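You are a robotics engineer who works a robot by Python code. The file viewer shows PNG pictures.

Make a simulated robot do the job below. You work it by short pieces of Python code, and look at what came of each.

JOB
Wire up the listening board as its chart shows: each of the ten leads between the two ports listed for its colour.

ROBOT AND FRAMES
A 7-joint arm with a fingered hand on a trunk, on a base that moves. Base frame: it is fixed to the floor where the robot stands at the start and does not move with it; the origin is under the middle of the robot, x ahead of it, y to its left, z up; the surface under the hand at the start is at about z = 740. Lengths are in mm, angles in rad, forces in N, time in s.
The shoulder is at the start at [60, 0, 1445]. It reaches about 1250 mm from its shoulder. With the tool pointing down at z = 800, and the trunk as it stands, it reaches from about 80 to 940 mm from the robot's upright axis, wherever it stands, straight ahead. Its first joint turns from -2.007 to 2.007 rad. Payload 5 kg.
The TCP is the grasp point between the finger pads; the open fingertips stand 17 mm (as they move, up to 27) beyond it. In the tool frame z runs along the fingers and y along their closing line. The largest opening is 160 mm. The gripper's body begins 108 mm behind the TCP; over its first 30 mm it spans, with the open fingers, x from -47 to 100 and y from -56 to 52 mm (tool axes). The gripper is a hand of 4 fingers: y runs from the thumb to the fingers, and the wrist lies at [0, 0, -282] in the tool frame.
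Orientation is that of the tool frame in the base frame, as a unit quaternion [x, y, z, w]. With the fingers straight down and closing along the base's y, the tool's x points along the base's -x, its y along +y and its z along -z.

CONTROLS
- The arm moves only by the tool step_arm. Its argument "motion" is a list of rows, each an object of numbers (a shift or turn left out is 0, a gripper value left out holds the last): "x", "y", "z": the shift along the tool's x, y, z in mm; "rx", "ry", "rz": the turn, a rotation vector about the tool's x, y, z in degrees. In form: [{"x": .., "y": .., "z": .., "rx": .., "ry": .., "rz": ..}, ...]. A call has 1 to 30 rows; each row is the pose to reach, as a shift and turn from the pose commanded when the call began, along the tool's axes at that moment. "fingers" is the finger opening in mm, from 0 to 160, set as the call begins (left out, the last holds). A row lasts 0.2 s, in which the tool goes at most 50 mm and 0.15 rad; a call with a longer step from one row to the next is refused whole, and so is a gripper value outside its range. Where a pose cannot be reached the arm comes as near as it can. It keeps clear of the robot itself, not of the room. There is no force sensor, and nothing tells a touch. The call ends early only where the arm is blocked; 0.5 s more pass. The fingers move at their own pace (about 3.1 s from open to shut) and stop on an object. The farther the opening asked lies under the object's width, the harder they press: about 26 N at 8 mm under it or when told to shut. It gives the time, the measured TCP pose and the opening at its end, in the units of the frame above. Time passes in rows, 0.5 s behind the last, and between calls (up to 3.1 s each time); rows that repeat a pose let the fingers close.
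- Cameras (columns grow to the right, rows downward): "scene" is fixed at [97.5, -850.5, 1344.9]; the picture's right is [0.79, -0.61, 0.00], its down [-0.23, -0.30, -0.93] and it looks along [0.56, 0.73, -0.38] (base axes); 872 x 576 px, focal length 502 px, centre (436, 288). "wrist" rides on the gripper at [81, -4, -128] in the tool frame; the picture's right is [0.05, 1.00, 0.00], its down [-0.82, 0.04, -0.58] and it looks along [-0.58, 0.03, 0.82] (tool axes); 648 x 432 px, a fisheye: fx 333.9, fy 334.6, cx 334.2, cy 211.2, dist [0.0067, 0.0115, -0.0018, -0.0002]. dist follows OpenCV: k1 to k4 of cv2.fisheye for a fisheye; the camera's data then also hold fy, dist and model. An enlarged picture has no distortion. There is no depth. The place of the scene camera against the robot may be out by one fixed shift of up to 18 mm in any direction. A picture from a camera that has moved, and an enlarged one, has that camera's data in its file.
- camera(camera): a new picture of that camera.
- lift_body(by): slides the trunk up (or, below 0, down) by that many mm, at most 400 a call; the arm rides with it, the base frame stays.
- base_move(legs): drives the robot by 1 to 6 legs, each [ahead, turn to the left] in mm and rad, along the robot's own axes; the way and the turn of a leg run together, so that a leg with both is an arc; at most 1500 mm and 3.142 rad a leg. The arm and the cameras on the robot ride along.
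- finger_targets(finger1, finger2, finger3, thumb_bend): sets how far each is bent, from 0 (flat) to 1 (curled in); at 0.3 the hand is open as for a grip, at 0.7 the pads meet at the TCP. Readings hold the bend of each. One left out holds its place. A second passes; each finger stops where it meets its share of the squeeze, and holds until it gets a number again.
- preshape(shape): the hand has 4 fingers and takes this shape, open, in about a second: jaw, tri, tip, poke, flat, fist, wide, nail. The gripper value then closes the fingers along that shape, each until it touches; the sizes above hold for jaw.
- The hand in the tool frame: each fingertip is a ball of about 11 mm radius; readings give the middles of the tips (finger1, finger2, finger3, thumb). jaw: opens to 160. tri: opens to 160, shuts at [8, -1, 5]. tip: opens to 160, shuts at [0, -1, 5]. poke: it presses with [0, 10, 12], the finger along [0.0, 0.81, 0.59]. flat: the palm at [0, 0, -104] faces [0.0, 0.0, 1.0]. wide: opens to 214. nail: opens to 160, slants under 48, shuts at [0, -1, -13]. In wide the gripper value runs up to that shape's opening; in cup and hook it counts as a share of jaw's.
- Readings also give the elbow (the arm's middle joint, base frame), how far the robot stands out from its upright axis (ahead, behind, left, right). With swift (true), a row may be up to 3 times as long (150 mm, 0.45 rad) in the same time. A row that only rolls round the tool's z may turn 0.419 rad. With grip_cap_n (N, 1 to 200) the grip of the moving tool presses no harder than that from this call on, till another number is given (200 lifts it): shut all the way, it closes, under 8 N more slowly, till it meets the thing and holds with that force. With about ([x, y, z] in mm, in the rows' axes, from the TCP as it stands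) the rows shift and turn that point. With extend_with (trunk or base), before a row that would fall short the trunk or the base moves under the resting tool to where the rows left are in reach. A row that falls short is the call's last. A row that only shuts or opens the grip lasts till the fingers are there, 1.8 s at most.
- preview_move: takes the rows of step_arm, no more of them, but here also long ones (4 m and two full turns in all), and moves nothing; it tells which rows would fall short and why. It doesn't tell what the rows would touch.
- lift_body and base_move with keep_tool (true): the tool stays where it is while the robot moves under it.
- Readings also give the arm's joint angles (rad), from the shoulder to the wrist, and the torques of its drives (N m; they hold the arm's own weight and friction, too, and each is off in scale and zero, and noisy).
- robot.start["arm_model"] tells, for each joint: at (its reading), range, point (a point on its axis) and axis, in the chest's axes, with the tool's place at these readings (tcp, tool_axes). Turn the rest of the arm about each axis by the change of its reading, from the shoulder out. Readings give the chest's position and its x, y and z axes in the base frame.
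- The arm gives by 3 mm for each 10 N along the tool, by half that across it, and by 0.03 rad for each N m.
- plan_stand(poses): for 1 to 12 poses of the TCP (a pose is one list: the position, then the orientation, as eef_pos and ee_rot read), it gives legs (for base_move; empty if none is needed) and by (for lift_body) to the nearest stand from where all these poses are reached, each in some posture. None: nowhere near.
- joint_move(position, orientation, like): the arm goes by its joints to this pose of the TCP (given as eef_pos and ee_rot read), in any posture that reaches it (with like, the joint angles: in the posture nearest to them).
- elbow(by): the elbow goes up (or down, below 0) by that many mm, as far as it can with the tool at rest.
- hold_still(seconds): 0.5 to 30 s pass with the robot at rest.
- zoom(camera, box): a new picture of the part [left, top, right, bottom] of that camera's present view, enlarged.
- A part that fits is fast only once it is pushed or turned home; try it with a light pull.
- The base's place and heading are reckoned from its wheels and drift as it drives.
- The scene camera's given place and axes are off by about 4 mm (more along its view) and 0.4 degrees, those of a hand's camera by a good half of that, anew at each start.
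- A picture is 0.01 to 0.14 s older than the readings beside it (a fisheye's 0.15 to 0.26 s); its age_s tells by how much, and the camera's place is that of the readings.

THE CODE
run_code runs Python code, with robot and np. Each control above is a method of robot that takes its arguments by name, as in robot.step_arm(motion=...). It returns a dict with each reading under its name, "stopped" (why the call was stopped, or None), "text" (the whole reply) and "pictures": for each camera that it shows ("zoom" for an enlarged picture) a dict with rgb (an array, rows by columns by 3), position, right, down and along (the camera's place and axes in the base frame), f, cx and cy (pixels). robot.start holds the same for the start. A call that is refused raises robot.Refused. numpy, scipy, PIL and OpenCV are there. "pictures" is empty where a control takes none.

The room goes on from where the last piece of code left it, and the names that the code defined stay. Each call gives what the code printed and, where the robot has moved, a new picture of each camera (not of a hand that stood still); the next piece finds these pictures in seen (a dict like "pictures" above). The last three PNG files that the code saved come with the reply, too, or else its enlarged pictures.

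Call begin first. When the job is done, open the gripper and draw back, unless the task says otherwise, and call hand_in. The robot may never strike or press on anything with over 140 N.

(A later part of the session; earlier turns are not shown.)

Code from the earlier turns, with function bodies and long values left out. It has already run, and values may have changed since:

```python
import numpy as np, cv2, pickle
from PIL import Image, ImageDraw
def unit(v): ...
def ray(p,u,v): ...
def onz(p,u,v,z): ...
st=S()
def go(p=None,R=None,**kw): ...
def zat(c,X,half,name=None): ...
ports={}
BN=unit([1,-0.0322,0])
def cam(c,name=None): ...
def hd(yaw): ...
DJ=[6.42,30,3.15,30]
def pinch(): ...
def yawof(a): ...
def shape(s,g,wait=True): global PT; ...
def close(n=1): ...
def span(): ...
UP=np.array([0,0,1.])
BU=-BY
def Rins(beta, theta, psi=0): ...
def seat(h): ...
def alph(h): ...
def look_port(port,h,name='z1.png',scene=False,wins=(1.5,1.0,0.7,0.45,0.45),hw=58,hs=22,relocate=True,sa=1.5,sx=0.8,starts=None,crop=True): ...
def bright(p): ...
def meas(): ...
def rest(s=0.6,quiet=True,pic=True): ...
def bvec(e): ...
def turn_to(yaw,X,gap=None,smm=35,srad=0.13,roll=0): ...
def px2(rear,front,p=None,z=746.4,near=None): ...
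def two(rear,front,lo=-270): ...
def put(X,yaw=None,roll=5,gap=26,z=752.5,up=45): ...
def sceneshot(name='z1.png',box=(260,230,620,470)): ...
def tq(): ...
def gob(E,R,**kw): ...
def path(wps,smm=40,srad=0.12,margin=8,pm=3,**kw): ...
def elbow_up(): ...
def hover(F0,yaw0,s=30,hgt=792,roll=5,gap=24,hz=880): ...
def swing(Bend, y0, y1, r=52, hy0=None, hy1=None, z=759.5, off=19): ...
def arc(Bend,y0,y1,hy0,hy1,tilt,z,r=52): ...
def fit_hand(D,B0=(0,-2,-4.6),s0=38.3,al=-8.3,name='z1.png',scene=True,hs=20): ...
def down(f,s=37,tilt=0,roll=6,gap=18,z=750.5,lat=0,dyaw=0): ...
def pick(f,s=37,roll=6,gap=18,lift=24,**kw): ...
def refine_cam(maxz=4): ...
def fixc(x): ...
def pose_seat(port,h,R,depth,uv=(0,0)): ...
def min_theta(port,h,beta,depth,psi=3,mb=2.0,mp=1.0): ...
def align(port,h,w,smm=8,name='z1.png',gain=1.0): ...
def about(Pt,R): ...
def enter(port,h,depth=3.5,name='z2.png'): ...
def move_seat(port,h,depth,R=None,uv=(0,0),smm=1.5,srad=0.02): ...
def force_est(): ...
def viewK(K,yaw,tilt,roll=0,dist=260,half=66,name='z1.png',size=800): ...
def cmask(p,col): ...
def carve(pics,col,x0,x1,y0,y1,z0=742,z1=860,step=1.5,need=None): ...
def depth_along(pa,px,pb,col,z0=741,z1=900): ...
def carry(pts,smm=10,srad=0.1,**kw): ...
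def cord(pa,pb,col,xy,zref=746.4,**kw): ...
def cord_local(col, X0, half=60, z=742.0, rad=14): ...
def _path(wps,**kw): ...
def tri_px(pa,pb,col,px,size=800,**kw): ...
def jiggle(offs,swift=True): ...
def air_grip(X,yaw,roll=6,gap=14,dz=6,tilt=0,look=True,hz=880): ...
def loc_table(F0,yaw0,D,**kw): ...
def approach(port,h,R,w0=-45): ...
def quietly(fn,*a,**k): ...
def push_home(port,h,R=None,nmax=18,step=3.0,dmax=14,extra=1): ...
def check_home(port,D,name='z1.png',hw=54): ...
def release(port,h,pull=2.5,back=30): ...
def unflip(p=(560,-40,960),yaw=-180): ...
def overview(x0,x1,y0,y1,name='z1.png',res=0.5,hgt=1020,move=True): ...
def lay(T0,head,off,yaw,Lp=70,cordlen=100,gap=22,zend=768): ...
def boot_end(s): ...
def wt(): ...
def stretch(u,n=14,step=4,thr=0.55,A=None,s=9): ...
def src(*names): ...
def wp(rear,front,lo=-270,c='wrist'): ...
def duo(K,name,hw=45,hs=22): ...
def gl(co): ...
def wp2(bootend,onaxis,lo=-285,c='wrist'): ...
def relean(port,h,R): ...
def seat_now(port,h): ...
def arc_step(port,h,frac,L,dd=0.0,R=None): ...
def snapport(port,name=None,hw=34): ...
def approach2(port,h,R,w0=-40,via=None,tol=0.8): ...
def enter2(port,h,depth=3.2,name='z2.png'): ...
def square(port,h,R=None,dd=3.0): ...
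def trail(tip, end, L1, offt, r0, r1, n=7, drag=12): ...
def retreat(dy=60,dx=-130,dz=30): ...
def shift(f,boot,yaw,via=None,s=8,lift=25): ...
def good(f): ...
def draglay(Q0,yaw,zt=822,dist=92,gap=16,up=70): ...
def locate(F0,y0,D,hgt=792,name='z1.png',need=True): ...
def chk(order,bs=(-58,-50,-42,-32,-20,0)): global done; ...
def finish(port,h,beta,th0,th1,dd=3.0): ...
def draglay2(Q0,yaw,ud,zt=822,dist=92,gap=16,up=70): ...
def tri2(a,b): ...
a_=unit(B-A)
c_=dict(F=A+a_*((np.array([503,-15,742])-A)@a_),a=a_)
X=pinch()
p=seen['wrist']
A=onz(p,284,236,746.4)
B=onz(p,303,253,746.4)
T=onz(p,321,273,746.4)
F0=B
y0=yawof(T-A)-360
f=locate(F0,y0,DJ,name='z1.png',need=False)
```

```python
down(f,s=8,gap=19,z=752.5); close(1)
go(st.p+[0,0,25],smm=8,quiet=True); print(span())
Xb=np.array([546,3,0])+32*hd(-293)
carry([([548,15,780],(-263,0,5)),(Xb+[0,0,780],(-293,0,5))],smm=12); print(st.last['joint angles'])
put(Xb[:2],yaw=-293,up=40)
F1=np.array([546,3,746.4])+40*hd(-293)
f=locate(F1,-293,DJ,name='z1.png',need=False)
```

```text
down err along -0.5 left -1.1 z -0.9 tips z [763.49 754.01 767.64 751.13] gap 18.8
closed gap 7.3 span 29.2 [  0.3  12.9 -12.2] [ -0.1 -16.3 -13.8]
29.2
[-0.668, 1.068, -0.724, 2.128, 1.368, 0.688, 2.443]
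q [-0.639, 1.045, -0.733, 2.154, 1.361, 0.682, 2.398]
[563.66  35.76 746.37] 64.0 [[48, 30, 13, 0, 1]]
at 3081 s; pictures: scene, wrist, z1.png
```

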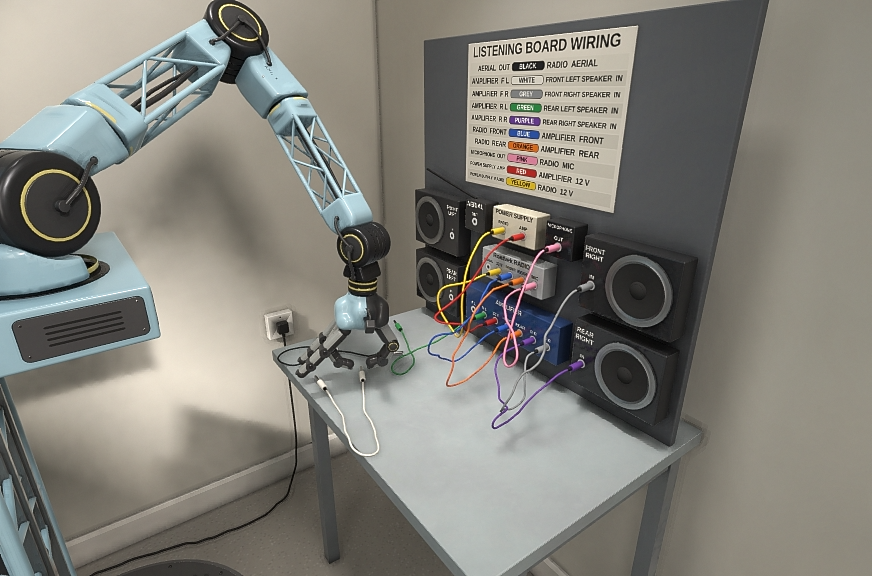

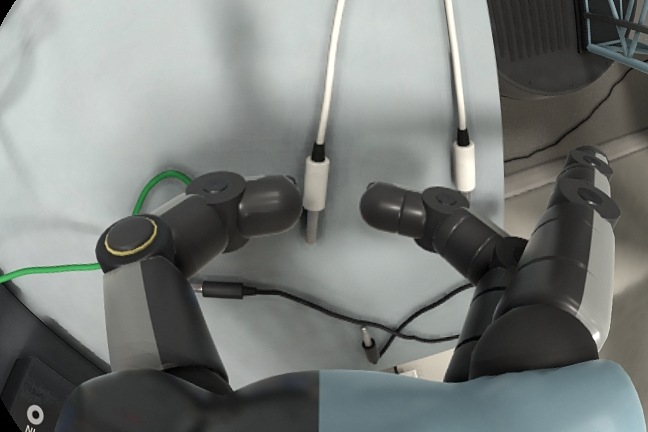

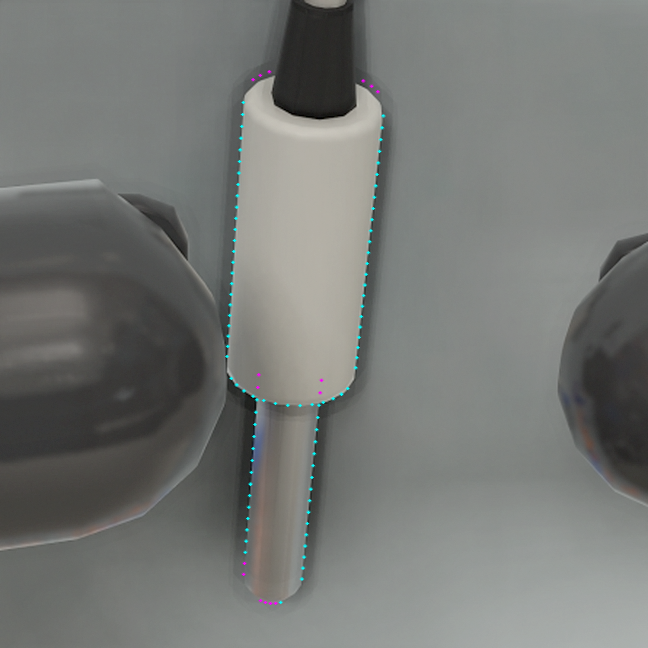

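```python
pick(f,s=36.5,gap=18)
carry([([548,0,860],(-280,0,0)),([550,0,980],(-245,0,0)),([550,10,1100],(-220,0,0)),([550,15,1220],(-190,0,0)),([550,20,1350],(-150,0,0))],smm=16,srad=0.1); rest(1.0)
carry([([550,25,1350],(-100,0,0)),([550,25,1350],(-55,0,0)),([550,25,1345],(-20,0,0))],smm=16,srad=0.1); rest(2.5)
print(span(),pinch(),st.last['joint angles'])
h=fit_hand(DJ)
```

```text
down err along 0.3 left -1.6 z -1.2 tips z [764.35 751.5  760.7  750.3 ] gap 19.0
closed gap 1.0 span 23.0 [ -0.7   9.1 -11.9] [  0.7 -13.9 -14.4]
span 21.6
19.9 [ 547.18   23.98 1343.56] [-1.491, -0.094, -1.365, 1.885, -0.094, 1.276, -1.066]
seat [-2.84 -2.9 ] s 40.4 alpha -10.7 side 0.1 [[32, 31, 12, 0, 5], [39, 25, 11, 2, 2]] span 19.9
at 3107 s; pictures: scene, wrist, z1.png
```

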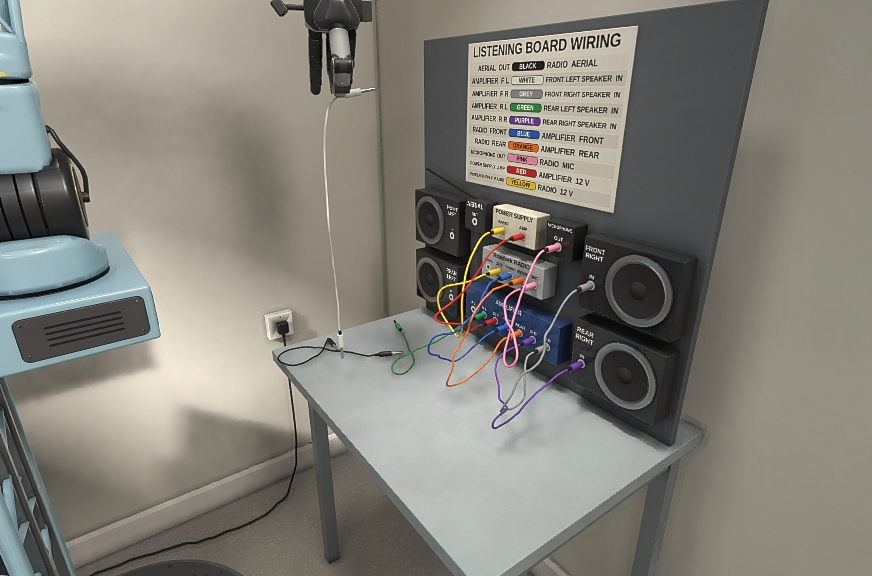

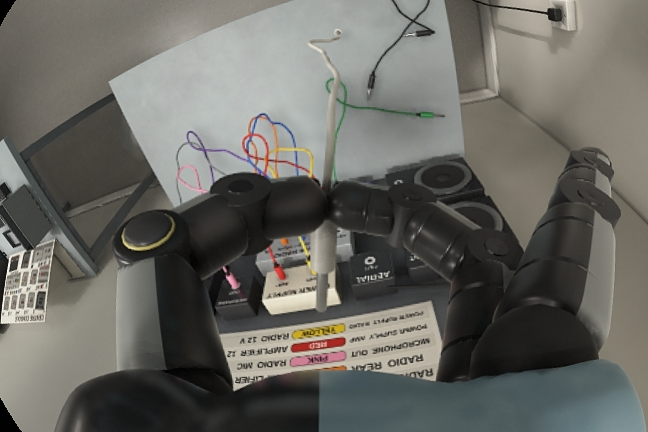

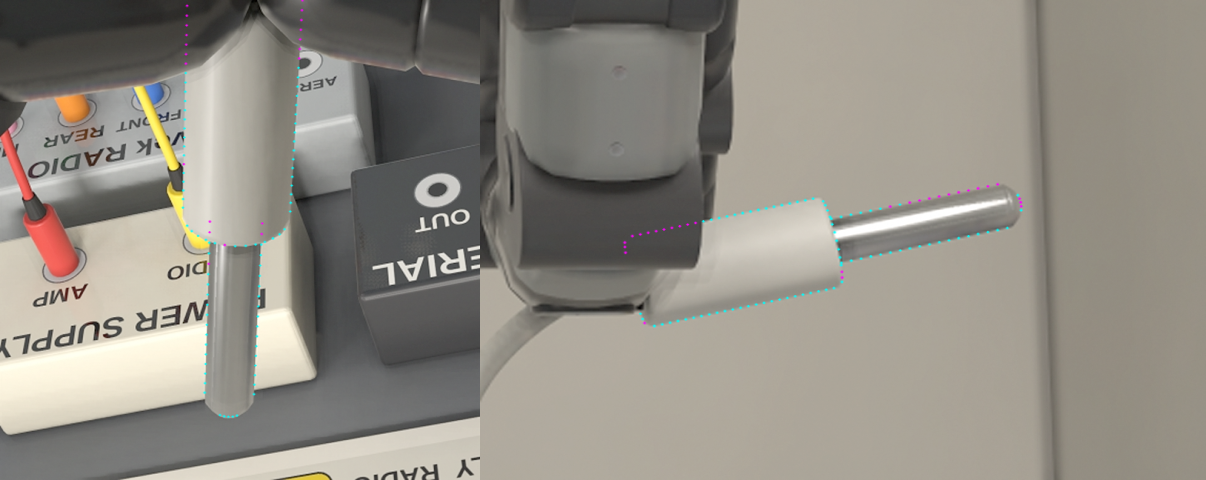

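```python
T=tri2(ray(seen['scene'],342,359),ray(seen['wrist'],337,33)); o_=st.R.T@(T-pinch()); print(T,o_)
trail((488,5),(705,35,1010),o_[2],o_*[1,1,0],(-15,0,0),(-25,-5,-12))
print(st.last['joint angles'])
h=fit_hand(DJ,s0=40.3,B0=(0,-3,-3.5))
port='aFL'
for beta in (-12,-20,-26,-32):
    print(beta,[min_theta(port,h,beta,d) for d in (5,15,30)])
```

```text
[524.19  38.97 786.03] [ 26.73   6.22 557.53]
[-0.698, 0.855, -0.86, 1.712, 0.534, 1.042, -1.471]
seat [-2.82 -3.88] s 39.8 alpha -11.3 side 0.4 [[33, 32, 12, 0, 5], [32, 36, 10, 1, 5]] span 20.7
-12 [(np.float64(0.0), array([ 2.6, 13.1, 74.5])), (np.float64(2.0), array([ 2.3,  8. , 73.9])), (np.float64(6.0), array([ 2.1,  5.6, 71.4]))]
-20 [(np.float64(1.0), array([ 3.3, 17.5, 57.2])), (np.float64(5.0), array([ 4.1, 13.3, 54.8])), (np.float64(10.0), array([ 2.3, 10.9, 51.7]))]
-26 [(np.float64(1.0), array([ 2.4, 20.7, 44.2])), (np.float64(5.0), array([ 2.1, 16.9, 42.3])), (np.float64(12.0), array([ 3.4, 14.7, 38.2]))]
-32 [(np.float64(2.0), array([ 4.6, 24.1, 32.1])), (np.float64(6.0), array([ 4.1, 20.5, 29.8])), (np.float64(12.0), array([ 3.4, 18.5, 26.5]))]
at 3118 s; pictures: scene, wrist, z1.png
```

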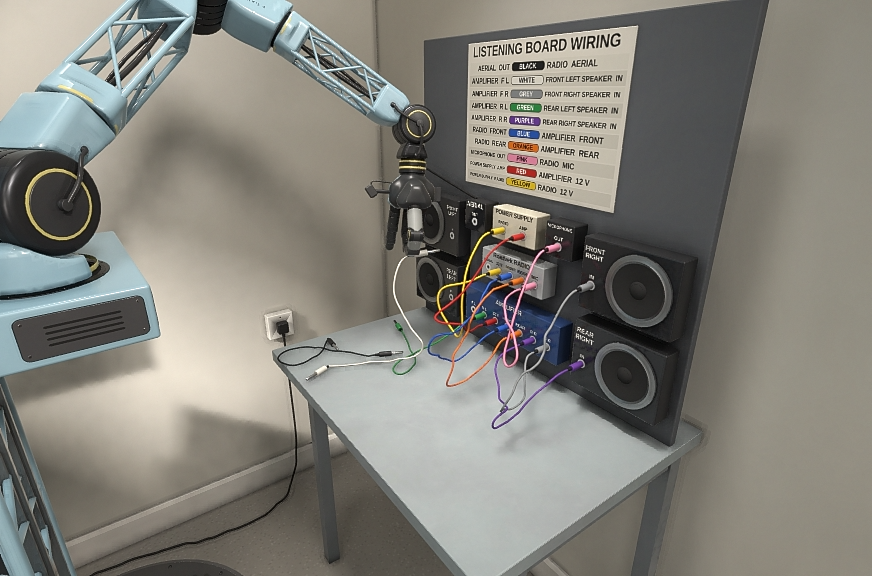

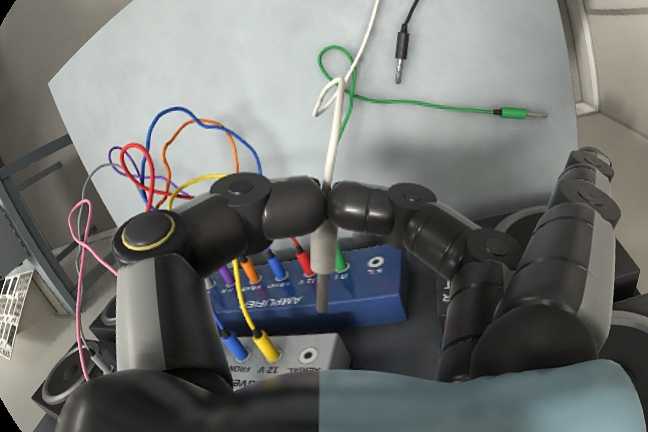

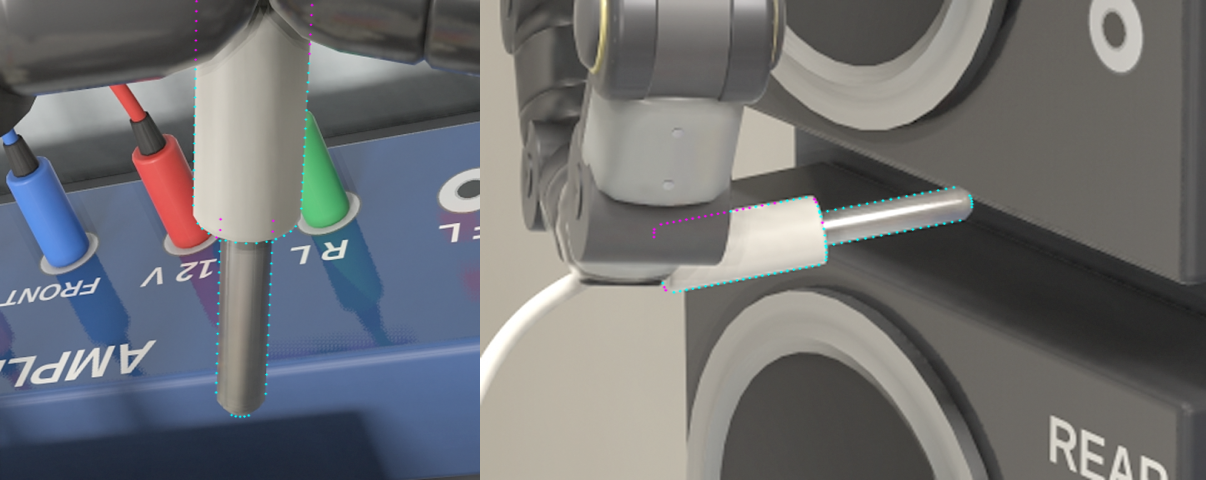

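```python
beta=-24
elbow_up(); print(st.last['joint angles'])
carry([([725,45,920],(-10,-3,-20))],smm=15)
h=approach2(port,h,Rins(beta,2.5,3),w0=-25,via=(-35,25,-30))
g=enter2(port,h,depth=4.2)
```

```text
[-0.316, 0.682, -0.283, 1.709, 0.045, 0.948, -1.075]
ring 17.84/120 tip-port u,v,w [  1.26  -2.53 -27.47] axis u,v deg [-8.37 10.9 ] | seat [-2.88 -3.85] s 39.1 alpha -11.0 side 0.2 shift [0.25 0.28 0.35] [[22, 25, 13, 0, 1]] span 20.6
ring 17.83/120 tip-port u,v,w [  0.12  -0.27 -11.86] axis u,v deg [-7.81 11.04] | seat [-2.84 -3.87] s 39.7 alpha -11.0 side -0.4 shift [-0.19  0.82  0.3 ] [[31, 15, 12, 0, 0]] span 20.6
ring 17.87/106 tip-port u,v,w [ 0.89  0.27 -2.85] axis u,v deg [-7.84 11.02] | seat [-2.87 -3.87] s 39.7 alpha -10.9 side -0.3 shift [-0.18 -0.21  0.5 ] [[32, 18, 12, 0, 2]] span 20.6
ring 17.72/108 tip-port u,v,w [-0.56  0.73 -2.47] axis u,v deg [-7.79 11.1 ] | seat [-2.84 -3.87] s 39.8 alpha -10.9 side -0.3 shift [ 1.42 -0.43 -0.29] [[33, 17, 12, 0, 4]] span 20.6
ring 17.87/107 tip-port u,v,w [ 0.   -0.07 -3.67] axis u,v deg [-7.73 11.06] | seat [-2.89 -3.86] s 39.7 alpha -10.8 side -0.3 shift [0.02 0.87 0.48] [[32, 18, 10, 0, 5]] span 20.6
ring 17.89/107 tip-port u,v,w [ 0.26 -0.56  0.92] axis u,v deg [-8.06 10.7 ] | seat [-2.91 -3.83] s 38.9 alpha -10.9 side 0.1 shift [0.32 0.17 0.58] [[30, 28, 1, 0, 0]] span 21.4
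wrist torque change 1.7 clear 8.5
at 3136 s; pictures: scene, wrist, z1.png, z2.png
```

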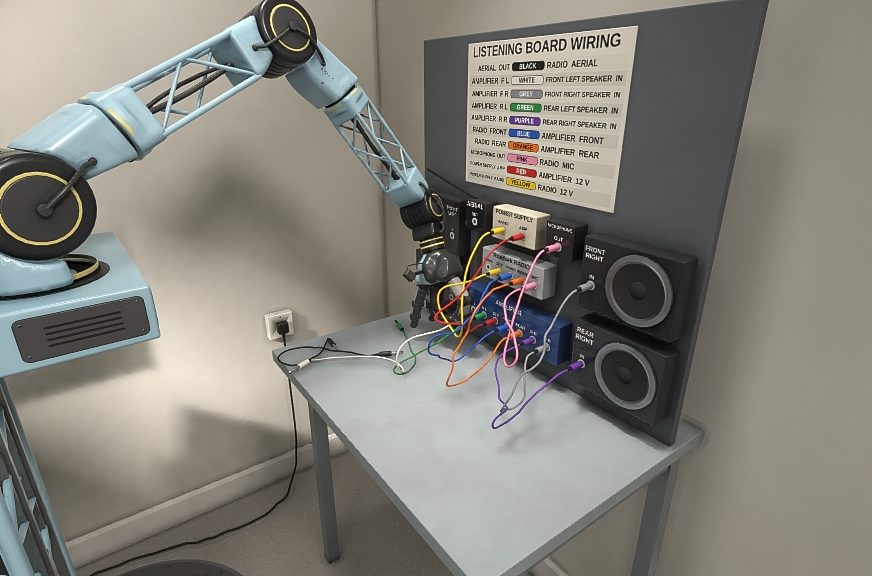

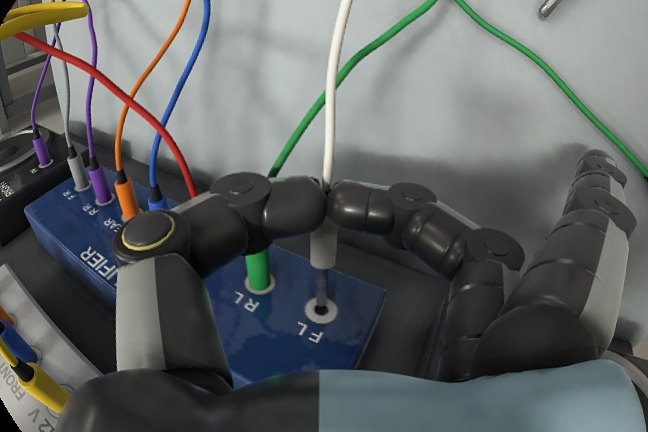

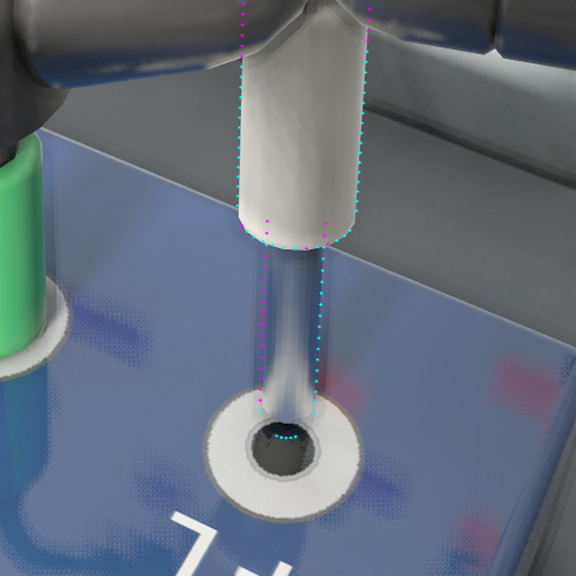

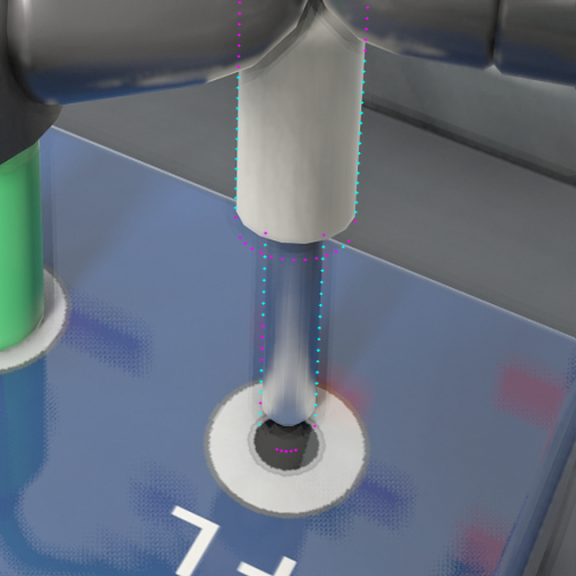

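```python
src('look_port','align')
go(st.p-g['a']*8,smm=2.5,quiet=True,margin=-1.5,pm=0); rest()
h0=dict(h['h0']); h0['Ft']=h0['Ft']-h0['at']*1.2
g=look_port(port,h0,name='z2.png',sa=0.25,sx=1.0)
cam('scene'); z=zat('scene',ports[port]-BN*20,14); Image.fromarray(bright(z)['rgb']).save('z3.png')
```

```text
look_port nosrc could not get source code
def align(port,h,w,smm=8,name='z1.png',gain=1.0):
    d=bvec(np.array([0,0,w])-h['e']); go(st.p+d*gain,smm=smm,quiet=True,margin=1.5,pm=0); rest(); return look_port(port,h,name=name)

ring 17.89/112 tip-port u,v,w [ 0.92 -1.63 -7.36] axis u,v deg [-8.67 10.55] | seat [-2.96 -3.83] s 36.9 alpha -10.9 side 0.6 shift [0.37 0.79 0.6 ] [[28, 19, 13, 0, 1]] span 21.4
at 3138 s; pictures: scene, wrist, z2.png, z3.png
```

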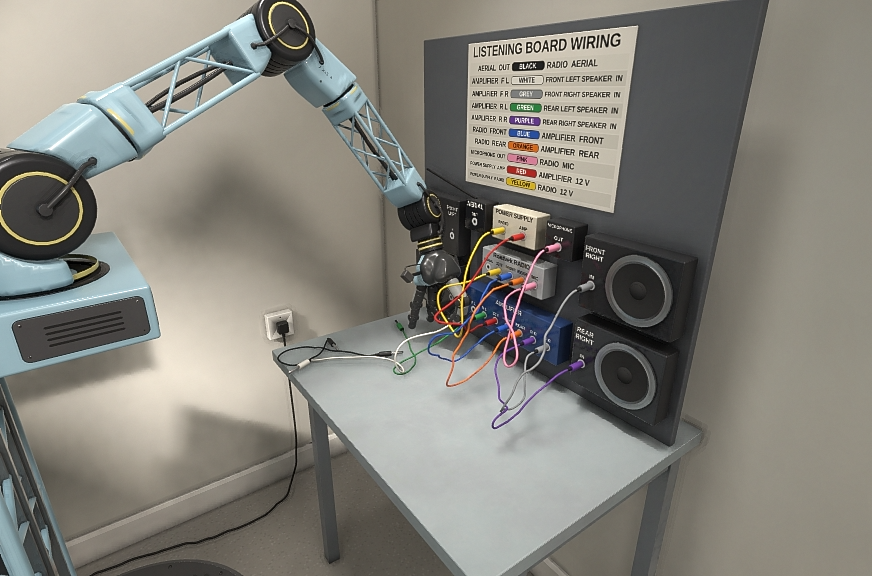

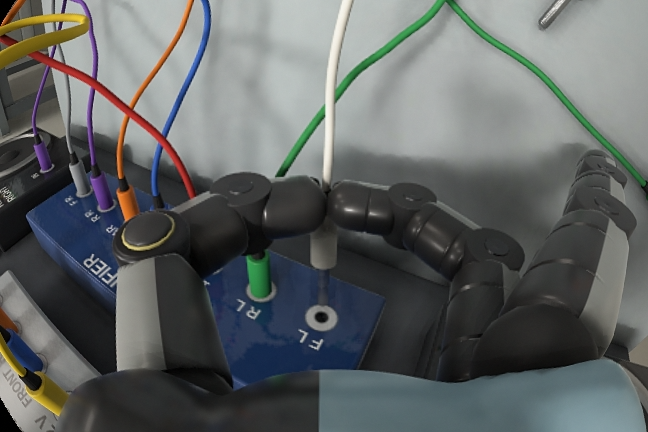

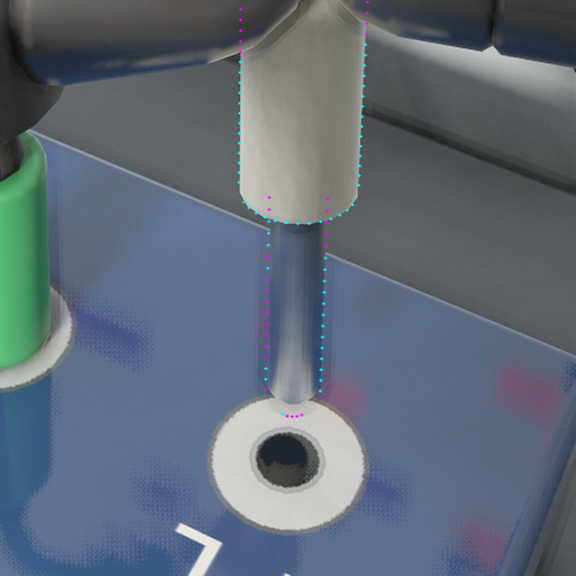

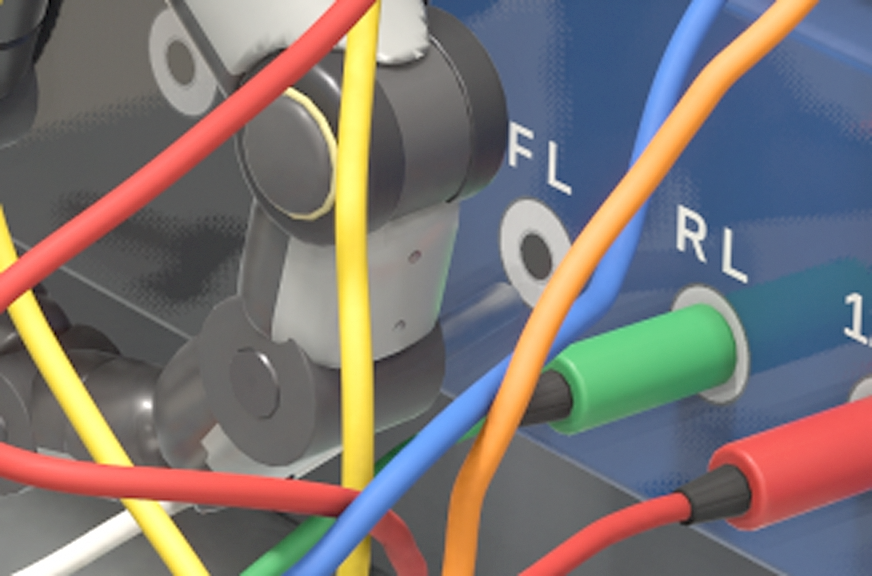

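```python
z=zat('scene',ports[port]-BN*12,8)
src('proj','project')
def prj(p,X):
    d=np.array(X)-p['position']; zc=d@p['along']; return np.array([p['cx']+p['f']*(d@p['right'])/zc,p['cy']+p['f']*(d@p['down'])/zc])
im=bright(z)['rgb'].copy(); print(im.shape)
Pp=prj(z,ports[port]); print('port',Pp)
a_=g['a']; Tt=ports[port]+bvec(g['e']); print('tip',prj(z,Tt)-Pp,'ball',prj(z,Tt-3.15*a_)-Pp,'15 back',prj(z,Tt-15*a_)-Pp)
print('per mm u,v,w',[np.round(prj(z,ports[port]+bvec(e))-Pp,1) for e in np.eye(3)])
im=np.clip((im.astype(float)-40)*1.5,0,255).astype(np.uint8)
Image.fromarray(im).save('z3.png')
```

```text
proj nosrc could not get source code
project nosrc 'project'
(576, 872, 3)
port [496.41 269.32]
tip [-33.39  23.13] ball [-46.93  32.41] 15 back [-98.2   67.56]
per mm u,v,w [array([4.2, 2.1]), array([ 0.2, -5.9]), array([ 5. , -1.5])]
at 3138 s; pictures: z3.png
```

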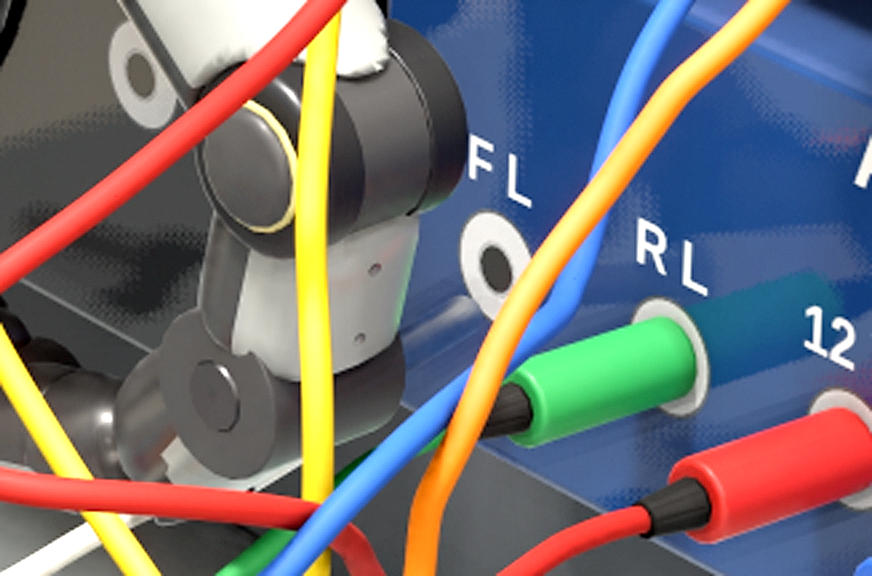

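```python
p,R=meas(); B,s=seat(g); Tt=g['Ft']+30*g['at']; camt=R.T@(seen['wrist']['position']-p)
d=unit(Tt-camt); print('ray in board axes',[round((R@d)@x,2) for x in (BU,UP,BN)])
Tn=Tt+2.9*d; at=unit(Tn-B); hh=dict(g); hh['at']=at; hh['Ft']=Tn-30*at; print(alph(hh),seat(hh))
g=look_port(port,hh,name='z2.png',sa=0.15,sx=0.4); h0=g
for i in range(4):
    if i>0 and np.hypot(*g['e'][:2])<0.7 and abs(g['e'][2]+3.5)<1.3: break
    dd_=bvec(np.array([0,0,-3.5])-g['e'])*0.85; go(st.p+dd_,smm=3,quiet=True,margin=1.0,pm=0); rest()
    g=look_port(port,h0,name='z1.png',sa=0.15,sx=0.4)
g['h0']=h0; h=g
cam('scene'); z=zat('scene',ports[port]-BN*12,8); Pp=prj(z,ports[port]); Tt=ports[port]+bvec(g['e']); print('port',Pp,'ball',prj(z,Tt-3.15*g['a']))
Image.fromarray(np.clip((bright(z)['rgb'].astype(float)-40)*1.5,0,255).astype(np.uint8)).save('z3.png')
```

```text
ray in board axes [np.float64(0.18), np.float64(-0.55), np.float64(0.82)]
-9.060691360580158 (array([ 0.  , -2.96, -3.83]), np.float64(38.82771808576629))
ring 17.89/111 tip-port u,v,w [ 1.63 -3.59 -6.08] axis u,v deg [-8.    8.81] | seat [-2.99 -3.76] s 37.7 alpha -9.0 side 0.7 shift [0.37 0.79 0.59] [[29, 26, 13, 0, 0]] span 21.4
ring 17.79/106 tip-port u,v,w [-0.57 -0.98 -3.85] axis u,v deg [-8.03  8.9 ] | seat [-2.96 -3.75] s 37.7 alpha -8.9 side 0.7 shift [ 1.42 -0.71  0.04] [[29, 27, 13, 0, 0]] span 21.4
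ring 17.76/107 tip-port u,v,w [-0.12 -0.41 -2.62] axis u,v deg [-8.08  8.88] | seat [-2.94 -3.75] s 37.7 alpha -8.9 side 0.7 shift [-0.1   0.05 -0.12] [[29, 29, 13, 0, 0]] span 21.4
port [496.41 269.32] ball [469.   284.21]
at 3140 s; pictures: scene, wrist, z2.png, z1.png, z3.png
```

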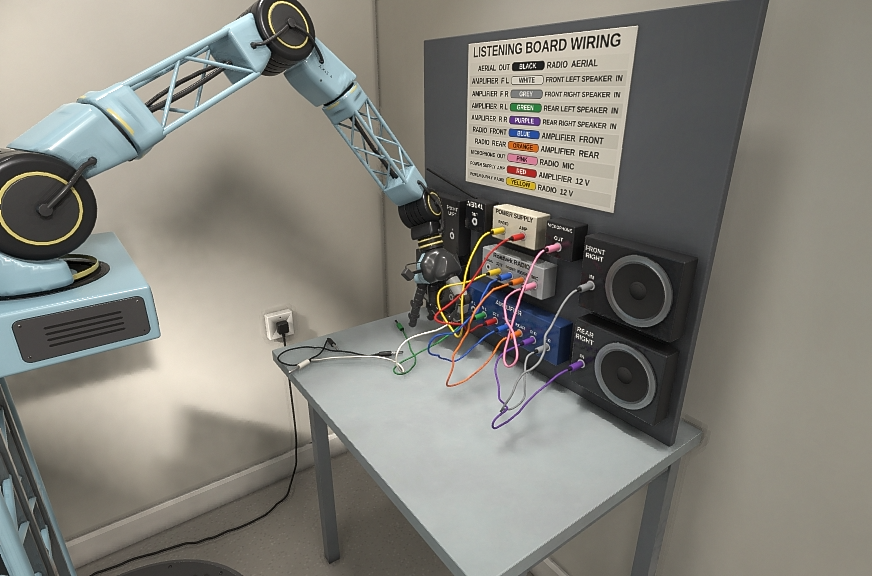

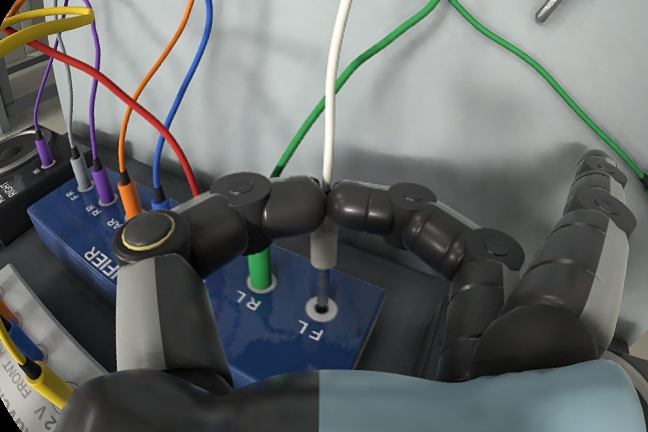

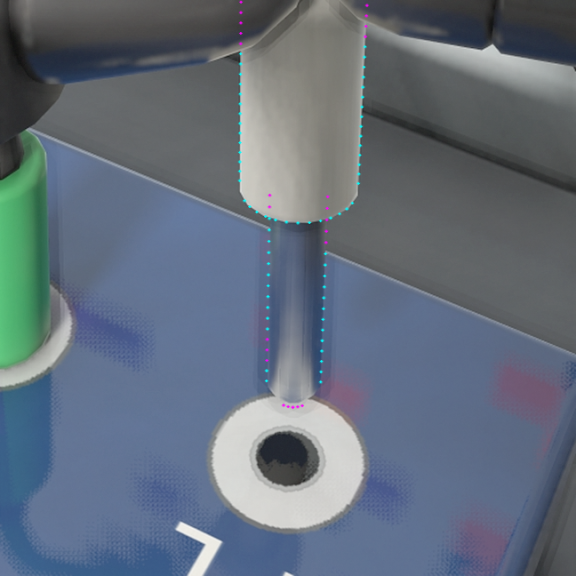

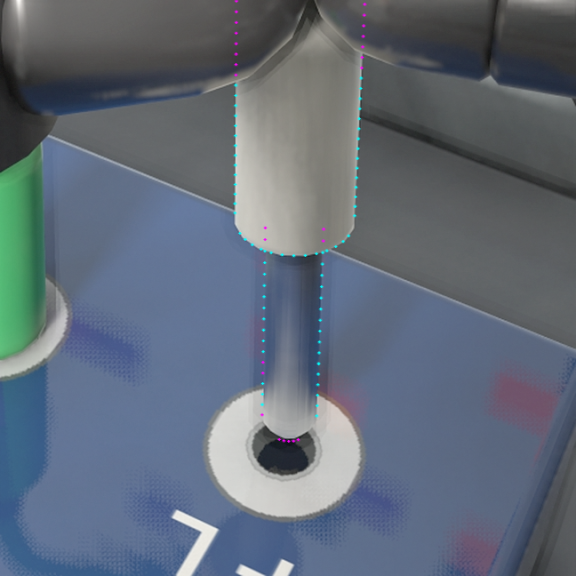

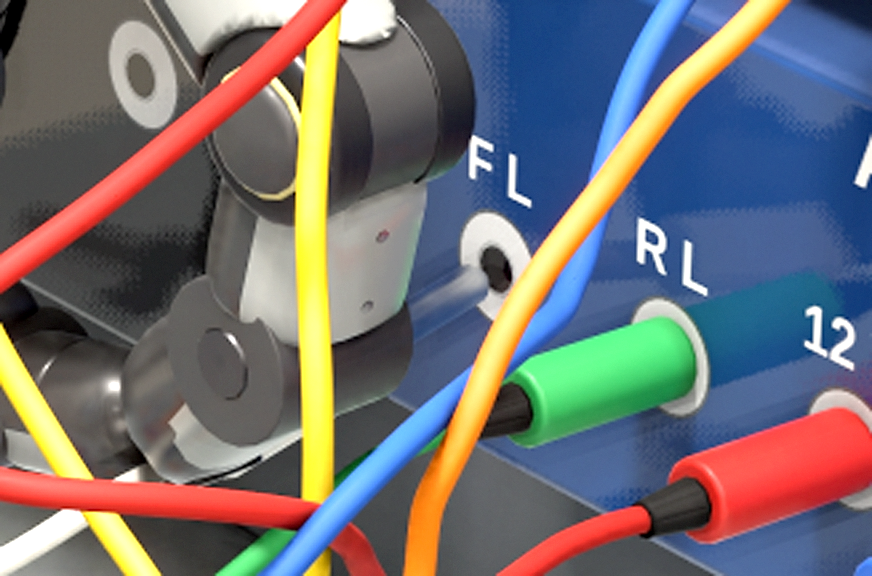

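```python
g=enter2(port,h,depth=4.2)
```

```text
ring 17.78/106 tip-port u,v,w [-0.3   0.96  3.5 ] axis u,v deg [-7.99  8.74] | seat [-2.95 -3.75] s 37.8 alpha -8.8 side 0.7 shift [ 0.54 -0.02 -0.01] [[29, 29, 13, 0, 3]] span 21.4
wrist torque change 0.2 clear 5.1
at 3143 s; pictures: scene, wrist, z2.png
```

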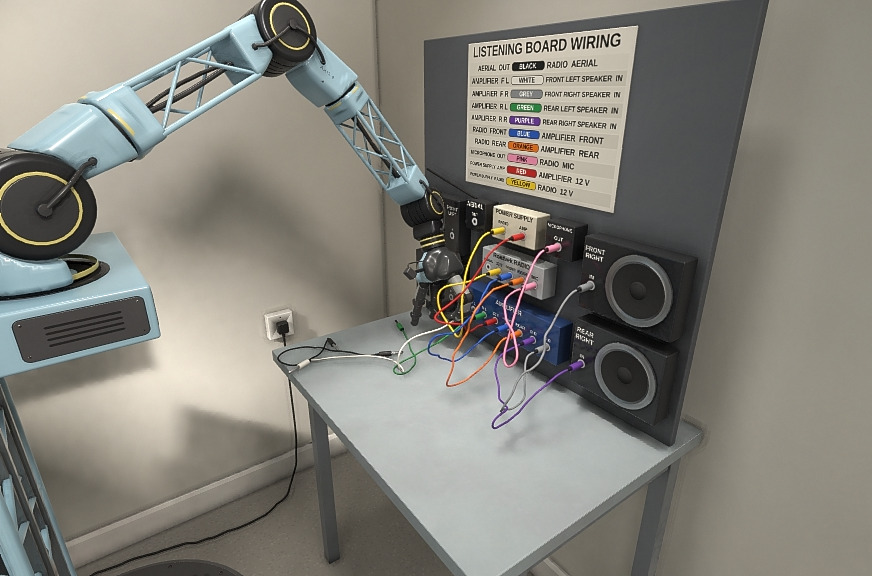

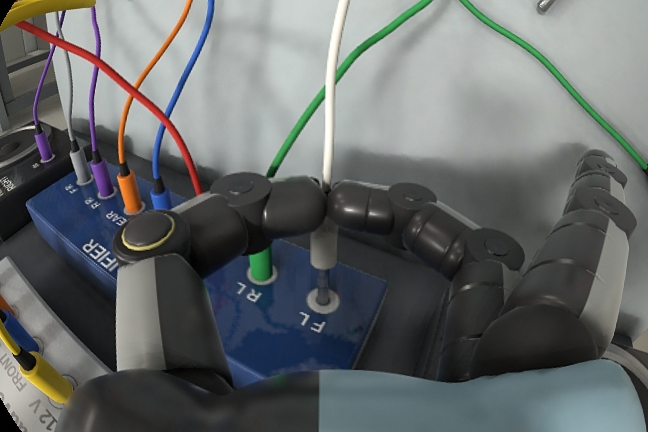

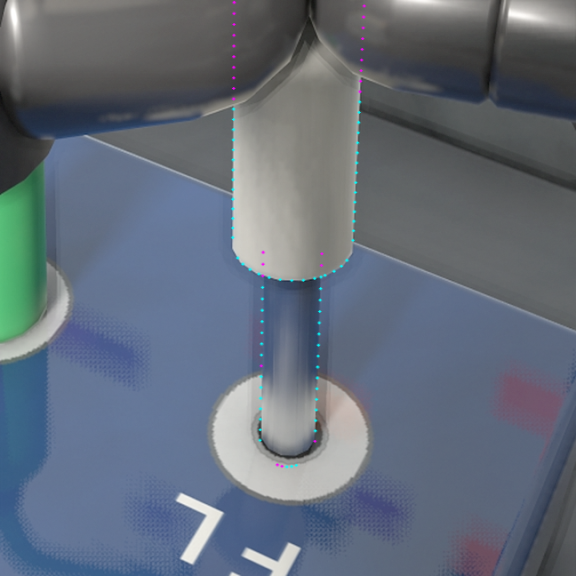

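```python
h=g; print(min_theta(port,h,beta,31))
g=finish(port,h,beta,5,14.5,dd=3)
```

```text
(np.float64(14.0), array([ 4.1, 13.5, 41.1]))
seat [  4.54  -6.28 -62.31] clear 9.8 [-0.72, -44.3, -4.56, -9.11, -0.68, 0.17, -0.33] defl [-2.07 -0.14 -3.32] span 21.4
seat [  0.54   0.53 -60.43] clear 7.3 [-1.23, -44.73, -4.39, -9.04, -0.58, -0.02, -0.31] defl [-1.24 -0.7  -2.79] span 23.2
ring 105 body gap 21.7 axis u,v deg [ 0.58 -1.4 ] seat u,v,w [  0.04   0.83 -60.41] s 38.7 [[27, 0, 12, 0, 0]] span 23.2
start gap 20.6 axis [ 0.17 -0.83] [[21, 0, 13, 0, 0]]
gap 18.4 give 0.1 seat [  0.13   0.04 -57.22] tq 0.6 clear [26.2 18.1] inl [20, 13] span 23.2
gap 15.4 give -0.0 seat [  0.65  -0.55 -54.06] tq 0.9 clear [22.9 15.5] inl [20, 13] span 23.2
gap 13.1 give 0.1 seat [  0.26  -0.49 -51.17] tq 1.4 clear [19.7 15.6] inl [20, 13] span 23.2
gap 12.0 give 2.9 seat [ -0.01   0.19 -51.01] tq 1.9 clear [19.7 15.2] inl [20, 12] span 23.2
gap 11.2 give 5.5 seat [ -0.2    0.44 -50.79] tq 3.3 clear [19.2 14.4] inl [14, 11] span 23.2
gap 10.7 give 6.8 seat [  0.14   0.15 -49.39] tq 4.6 clear [17.8 16.7] inl [20, 12] span 23.2
gap 6.8 give 5.0 seat [  0.11  -0.53 -44.78] tq 4.5 clear [12.8 13.1] inl [20, 12] span 22.5
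gap 4.3 give 6.6 seat [ -0.32   0.44 -43.43] tq 4.4 clear [11.6 12.9] inl [20, 12] span 23.8
gap 2.1 give 6.8 seat [ -0.13   0.6  -40.82] tq 4.6 clear [ 9.  14.9] inl [19, 13] span 23.8
gap -0.6 give 7.1 seat [ -0.26   1.15 -38.14] tq 4.7 clear [ 6.2 14.6] inl [18, 13] span 23.7
gap -0.5 give 9.0 seat [  0.09   0.87 -37.99] tq 5.9 clear [ 6.  14.3] inl [18, 12] span 23.0
light pull: tq 0.8 gap -0.1
aFL ring 79 gap -0.30 [[48, 0, 12, 5, 0]]
['sRR', 'aFR', 'aRR', 'sFR', 'rMIC', 'MIC', 'aREAR', 'rREAR', 'aFRONT', 'rFRONT', 'a12', 'pAMP', 'r12', 'pRADIO', 'aRL', 'aFL']
at 3172 s; pictures: scene, wrist, z3.png, z1.png
```

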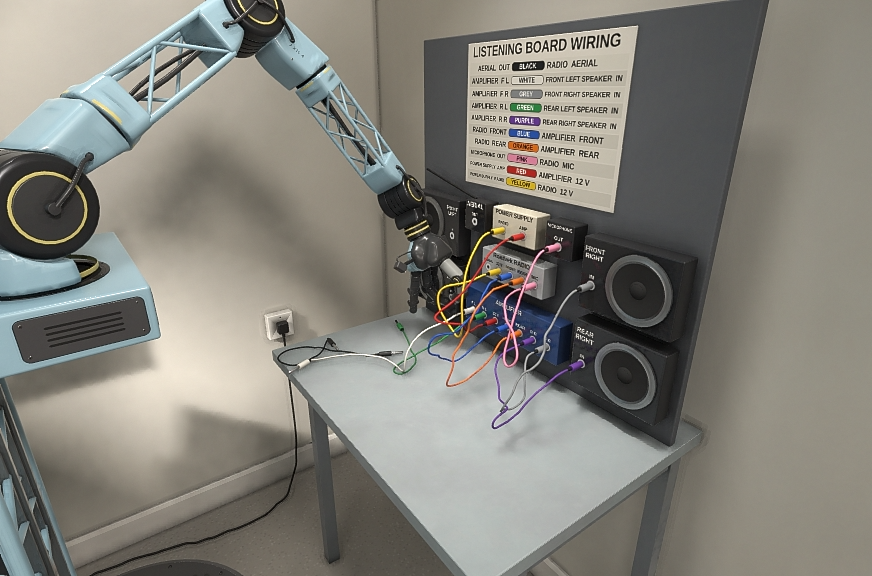

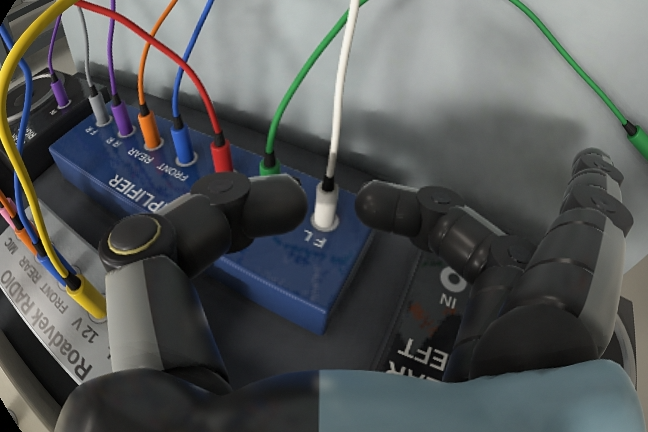

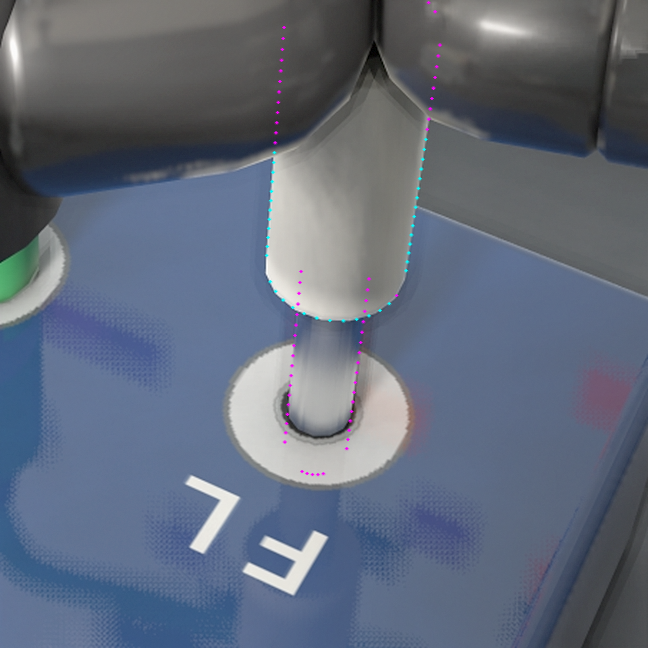

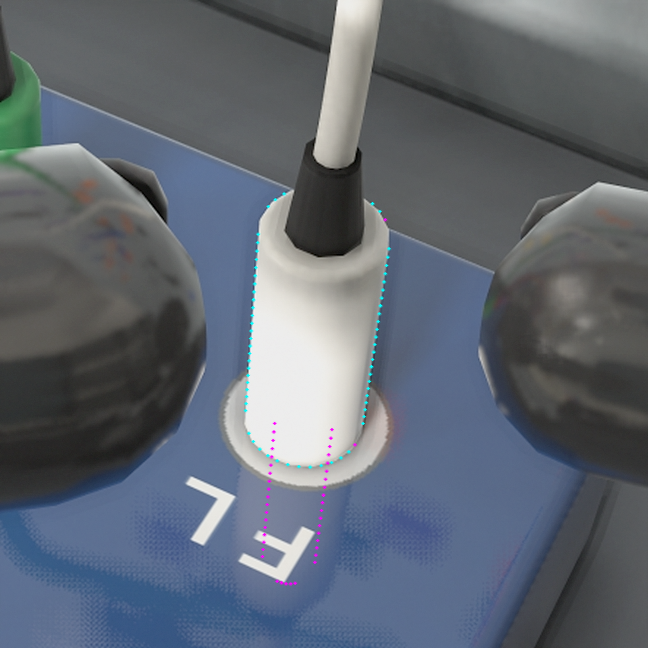

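```python
retreat(dy=60,dx=-120)
go(st.p+[-30,0,60],quiet=True)
z=overview(430,820,-100,270,hgt=1020)
sceneshot('z2.png',[260,290,500,420])
```

```text
at 3184 s; pictures: scene, wrist, z1.png, z2.png
```

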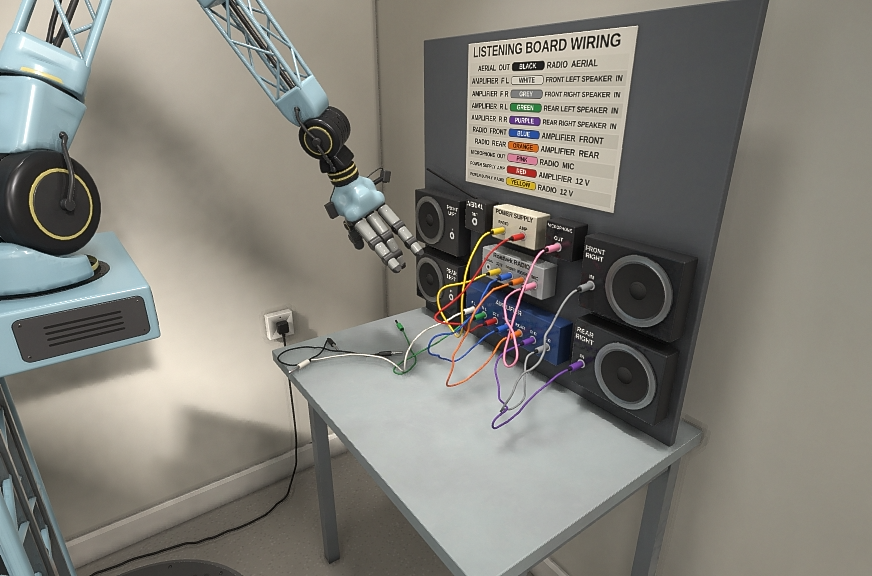

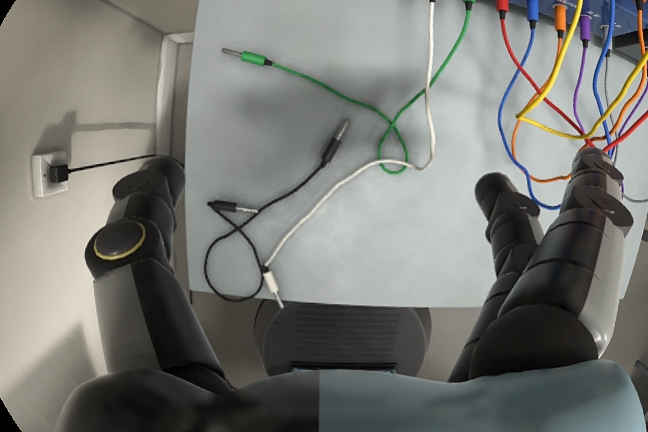

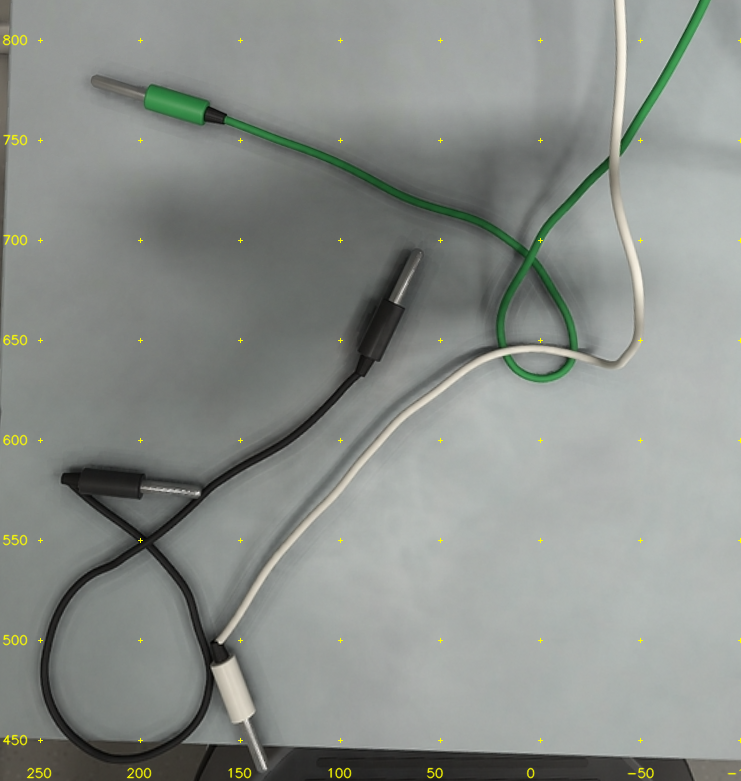

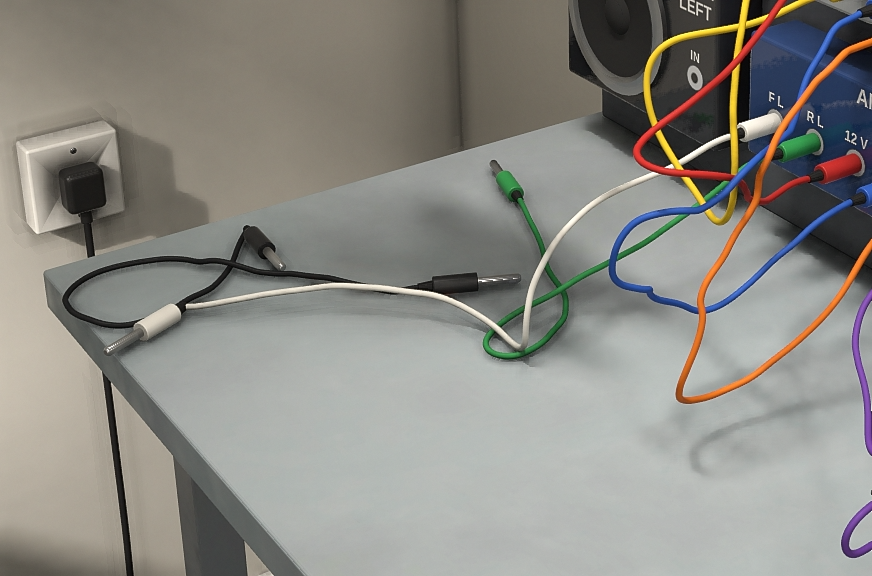

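```python
turn_to(-90,[640,120,980],24); turn_to(0,[650,140,940],24); turn_to(74,[690,160,900],24)
F0,y0=two((760,158),(771,197),lo=-180)
f=locate(F0,y0,DJ,name='z2.png')
pick(f,s=36.5,gap=18)
carry([([730,150,830],(60,0,0)),([705,130,900],(15,-5,-5)),([700,110,930],(-30,-5,-12))],smm=12); rest(1.0)
h=fit_hand(DJ,s0=39.5,B0=(0,-3,-3.8))
port='sRL'
for beta in (0,-15,-25,-35):
    print(beta,[min_theta(port,h,beta,d) for d in (5,15,31)])
```

```text
q [-0.051, 1.063, 0.255, 1.524, -0.304, 0.67, -2.438]
[773.36 196.86 746.36] 73.3 [[48, 31, 13, 0, 5]]
Traceback (most recent call last):
  File "code89", line 11, in pick
    down(f,s=s,roll=roll,gap=gap,**kw); close(2)
    ~~~~^^^^^^^^^^^^^^^^^^^^^^^^^^^^^^
  File "code89", line 4, in down
    X[2]=z+25; gop(X,R,fingers=gap,smm=25,quiet=True)
               ~~~^^^^^^^^^^^^^^^^^^^^^^^^^^^^^^^^^^^
  File "code19", line 10, in gop
    return go(np.array(X,float)-R@PT,R,**kw)
  File "code74", line 8, in path
    if (c[0]<margin and c[0]<c0[0]-0.3) or (c[1]<pm and c[1]<c0[1]-0.3): raise RuntimeError('clearance %s at %s'%(c,q))
                                                                         ^^^^^^^^^^^^^^^^^^^^^^^^^^^^^^^^^^^^^^^^^^^^^^
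RuntimeError: clearance (np.float64(6.920774906905095), np.float64(99.0754008961888), np.float64(31.3514819720956), array([   0.,    0., -282.])) at [761.29 165.47 771.85]
at 3196 s; pictures: scene, wrist, z1.png, z2.png
```

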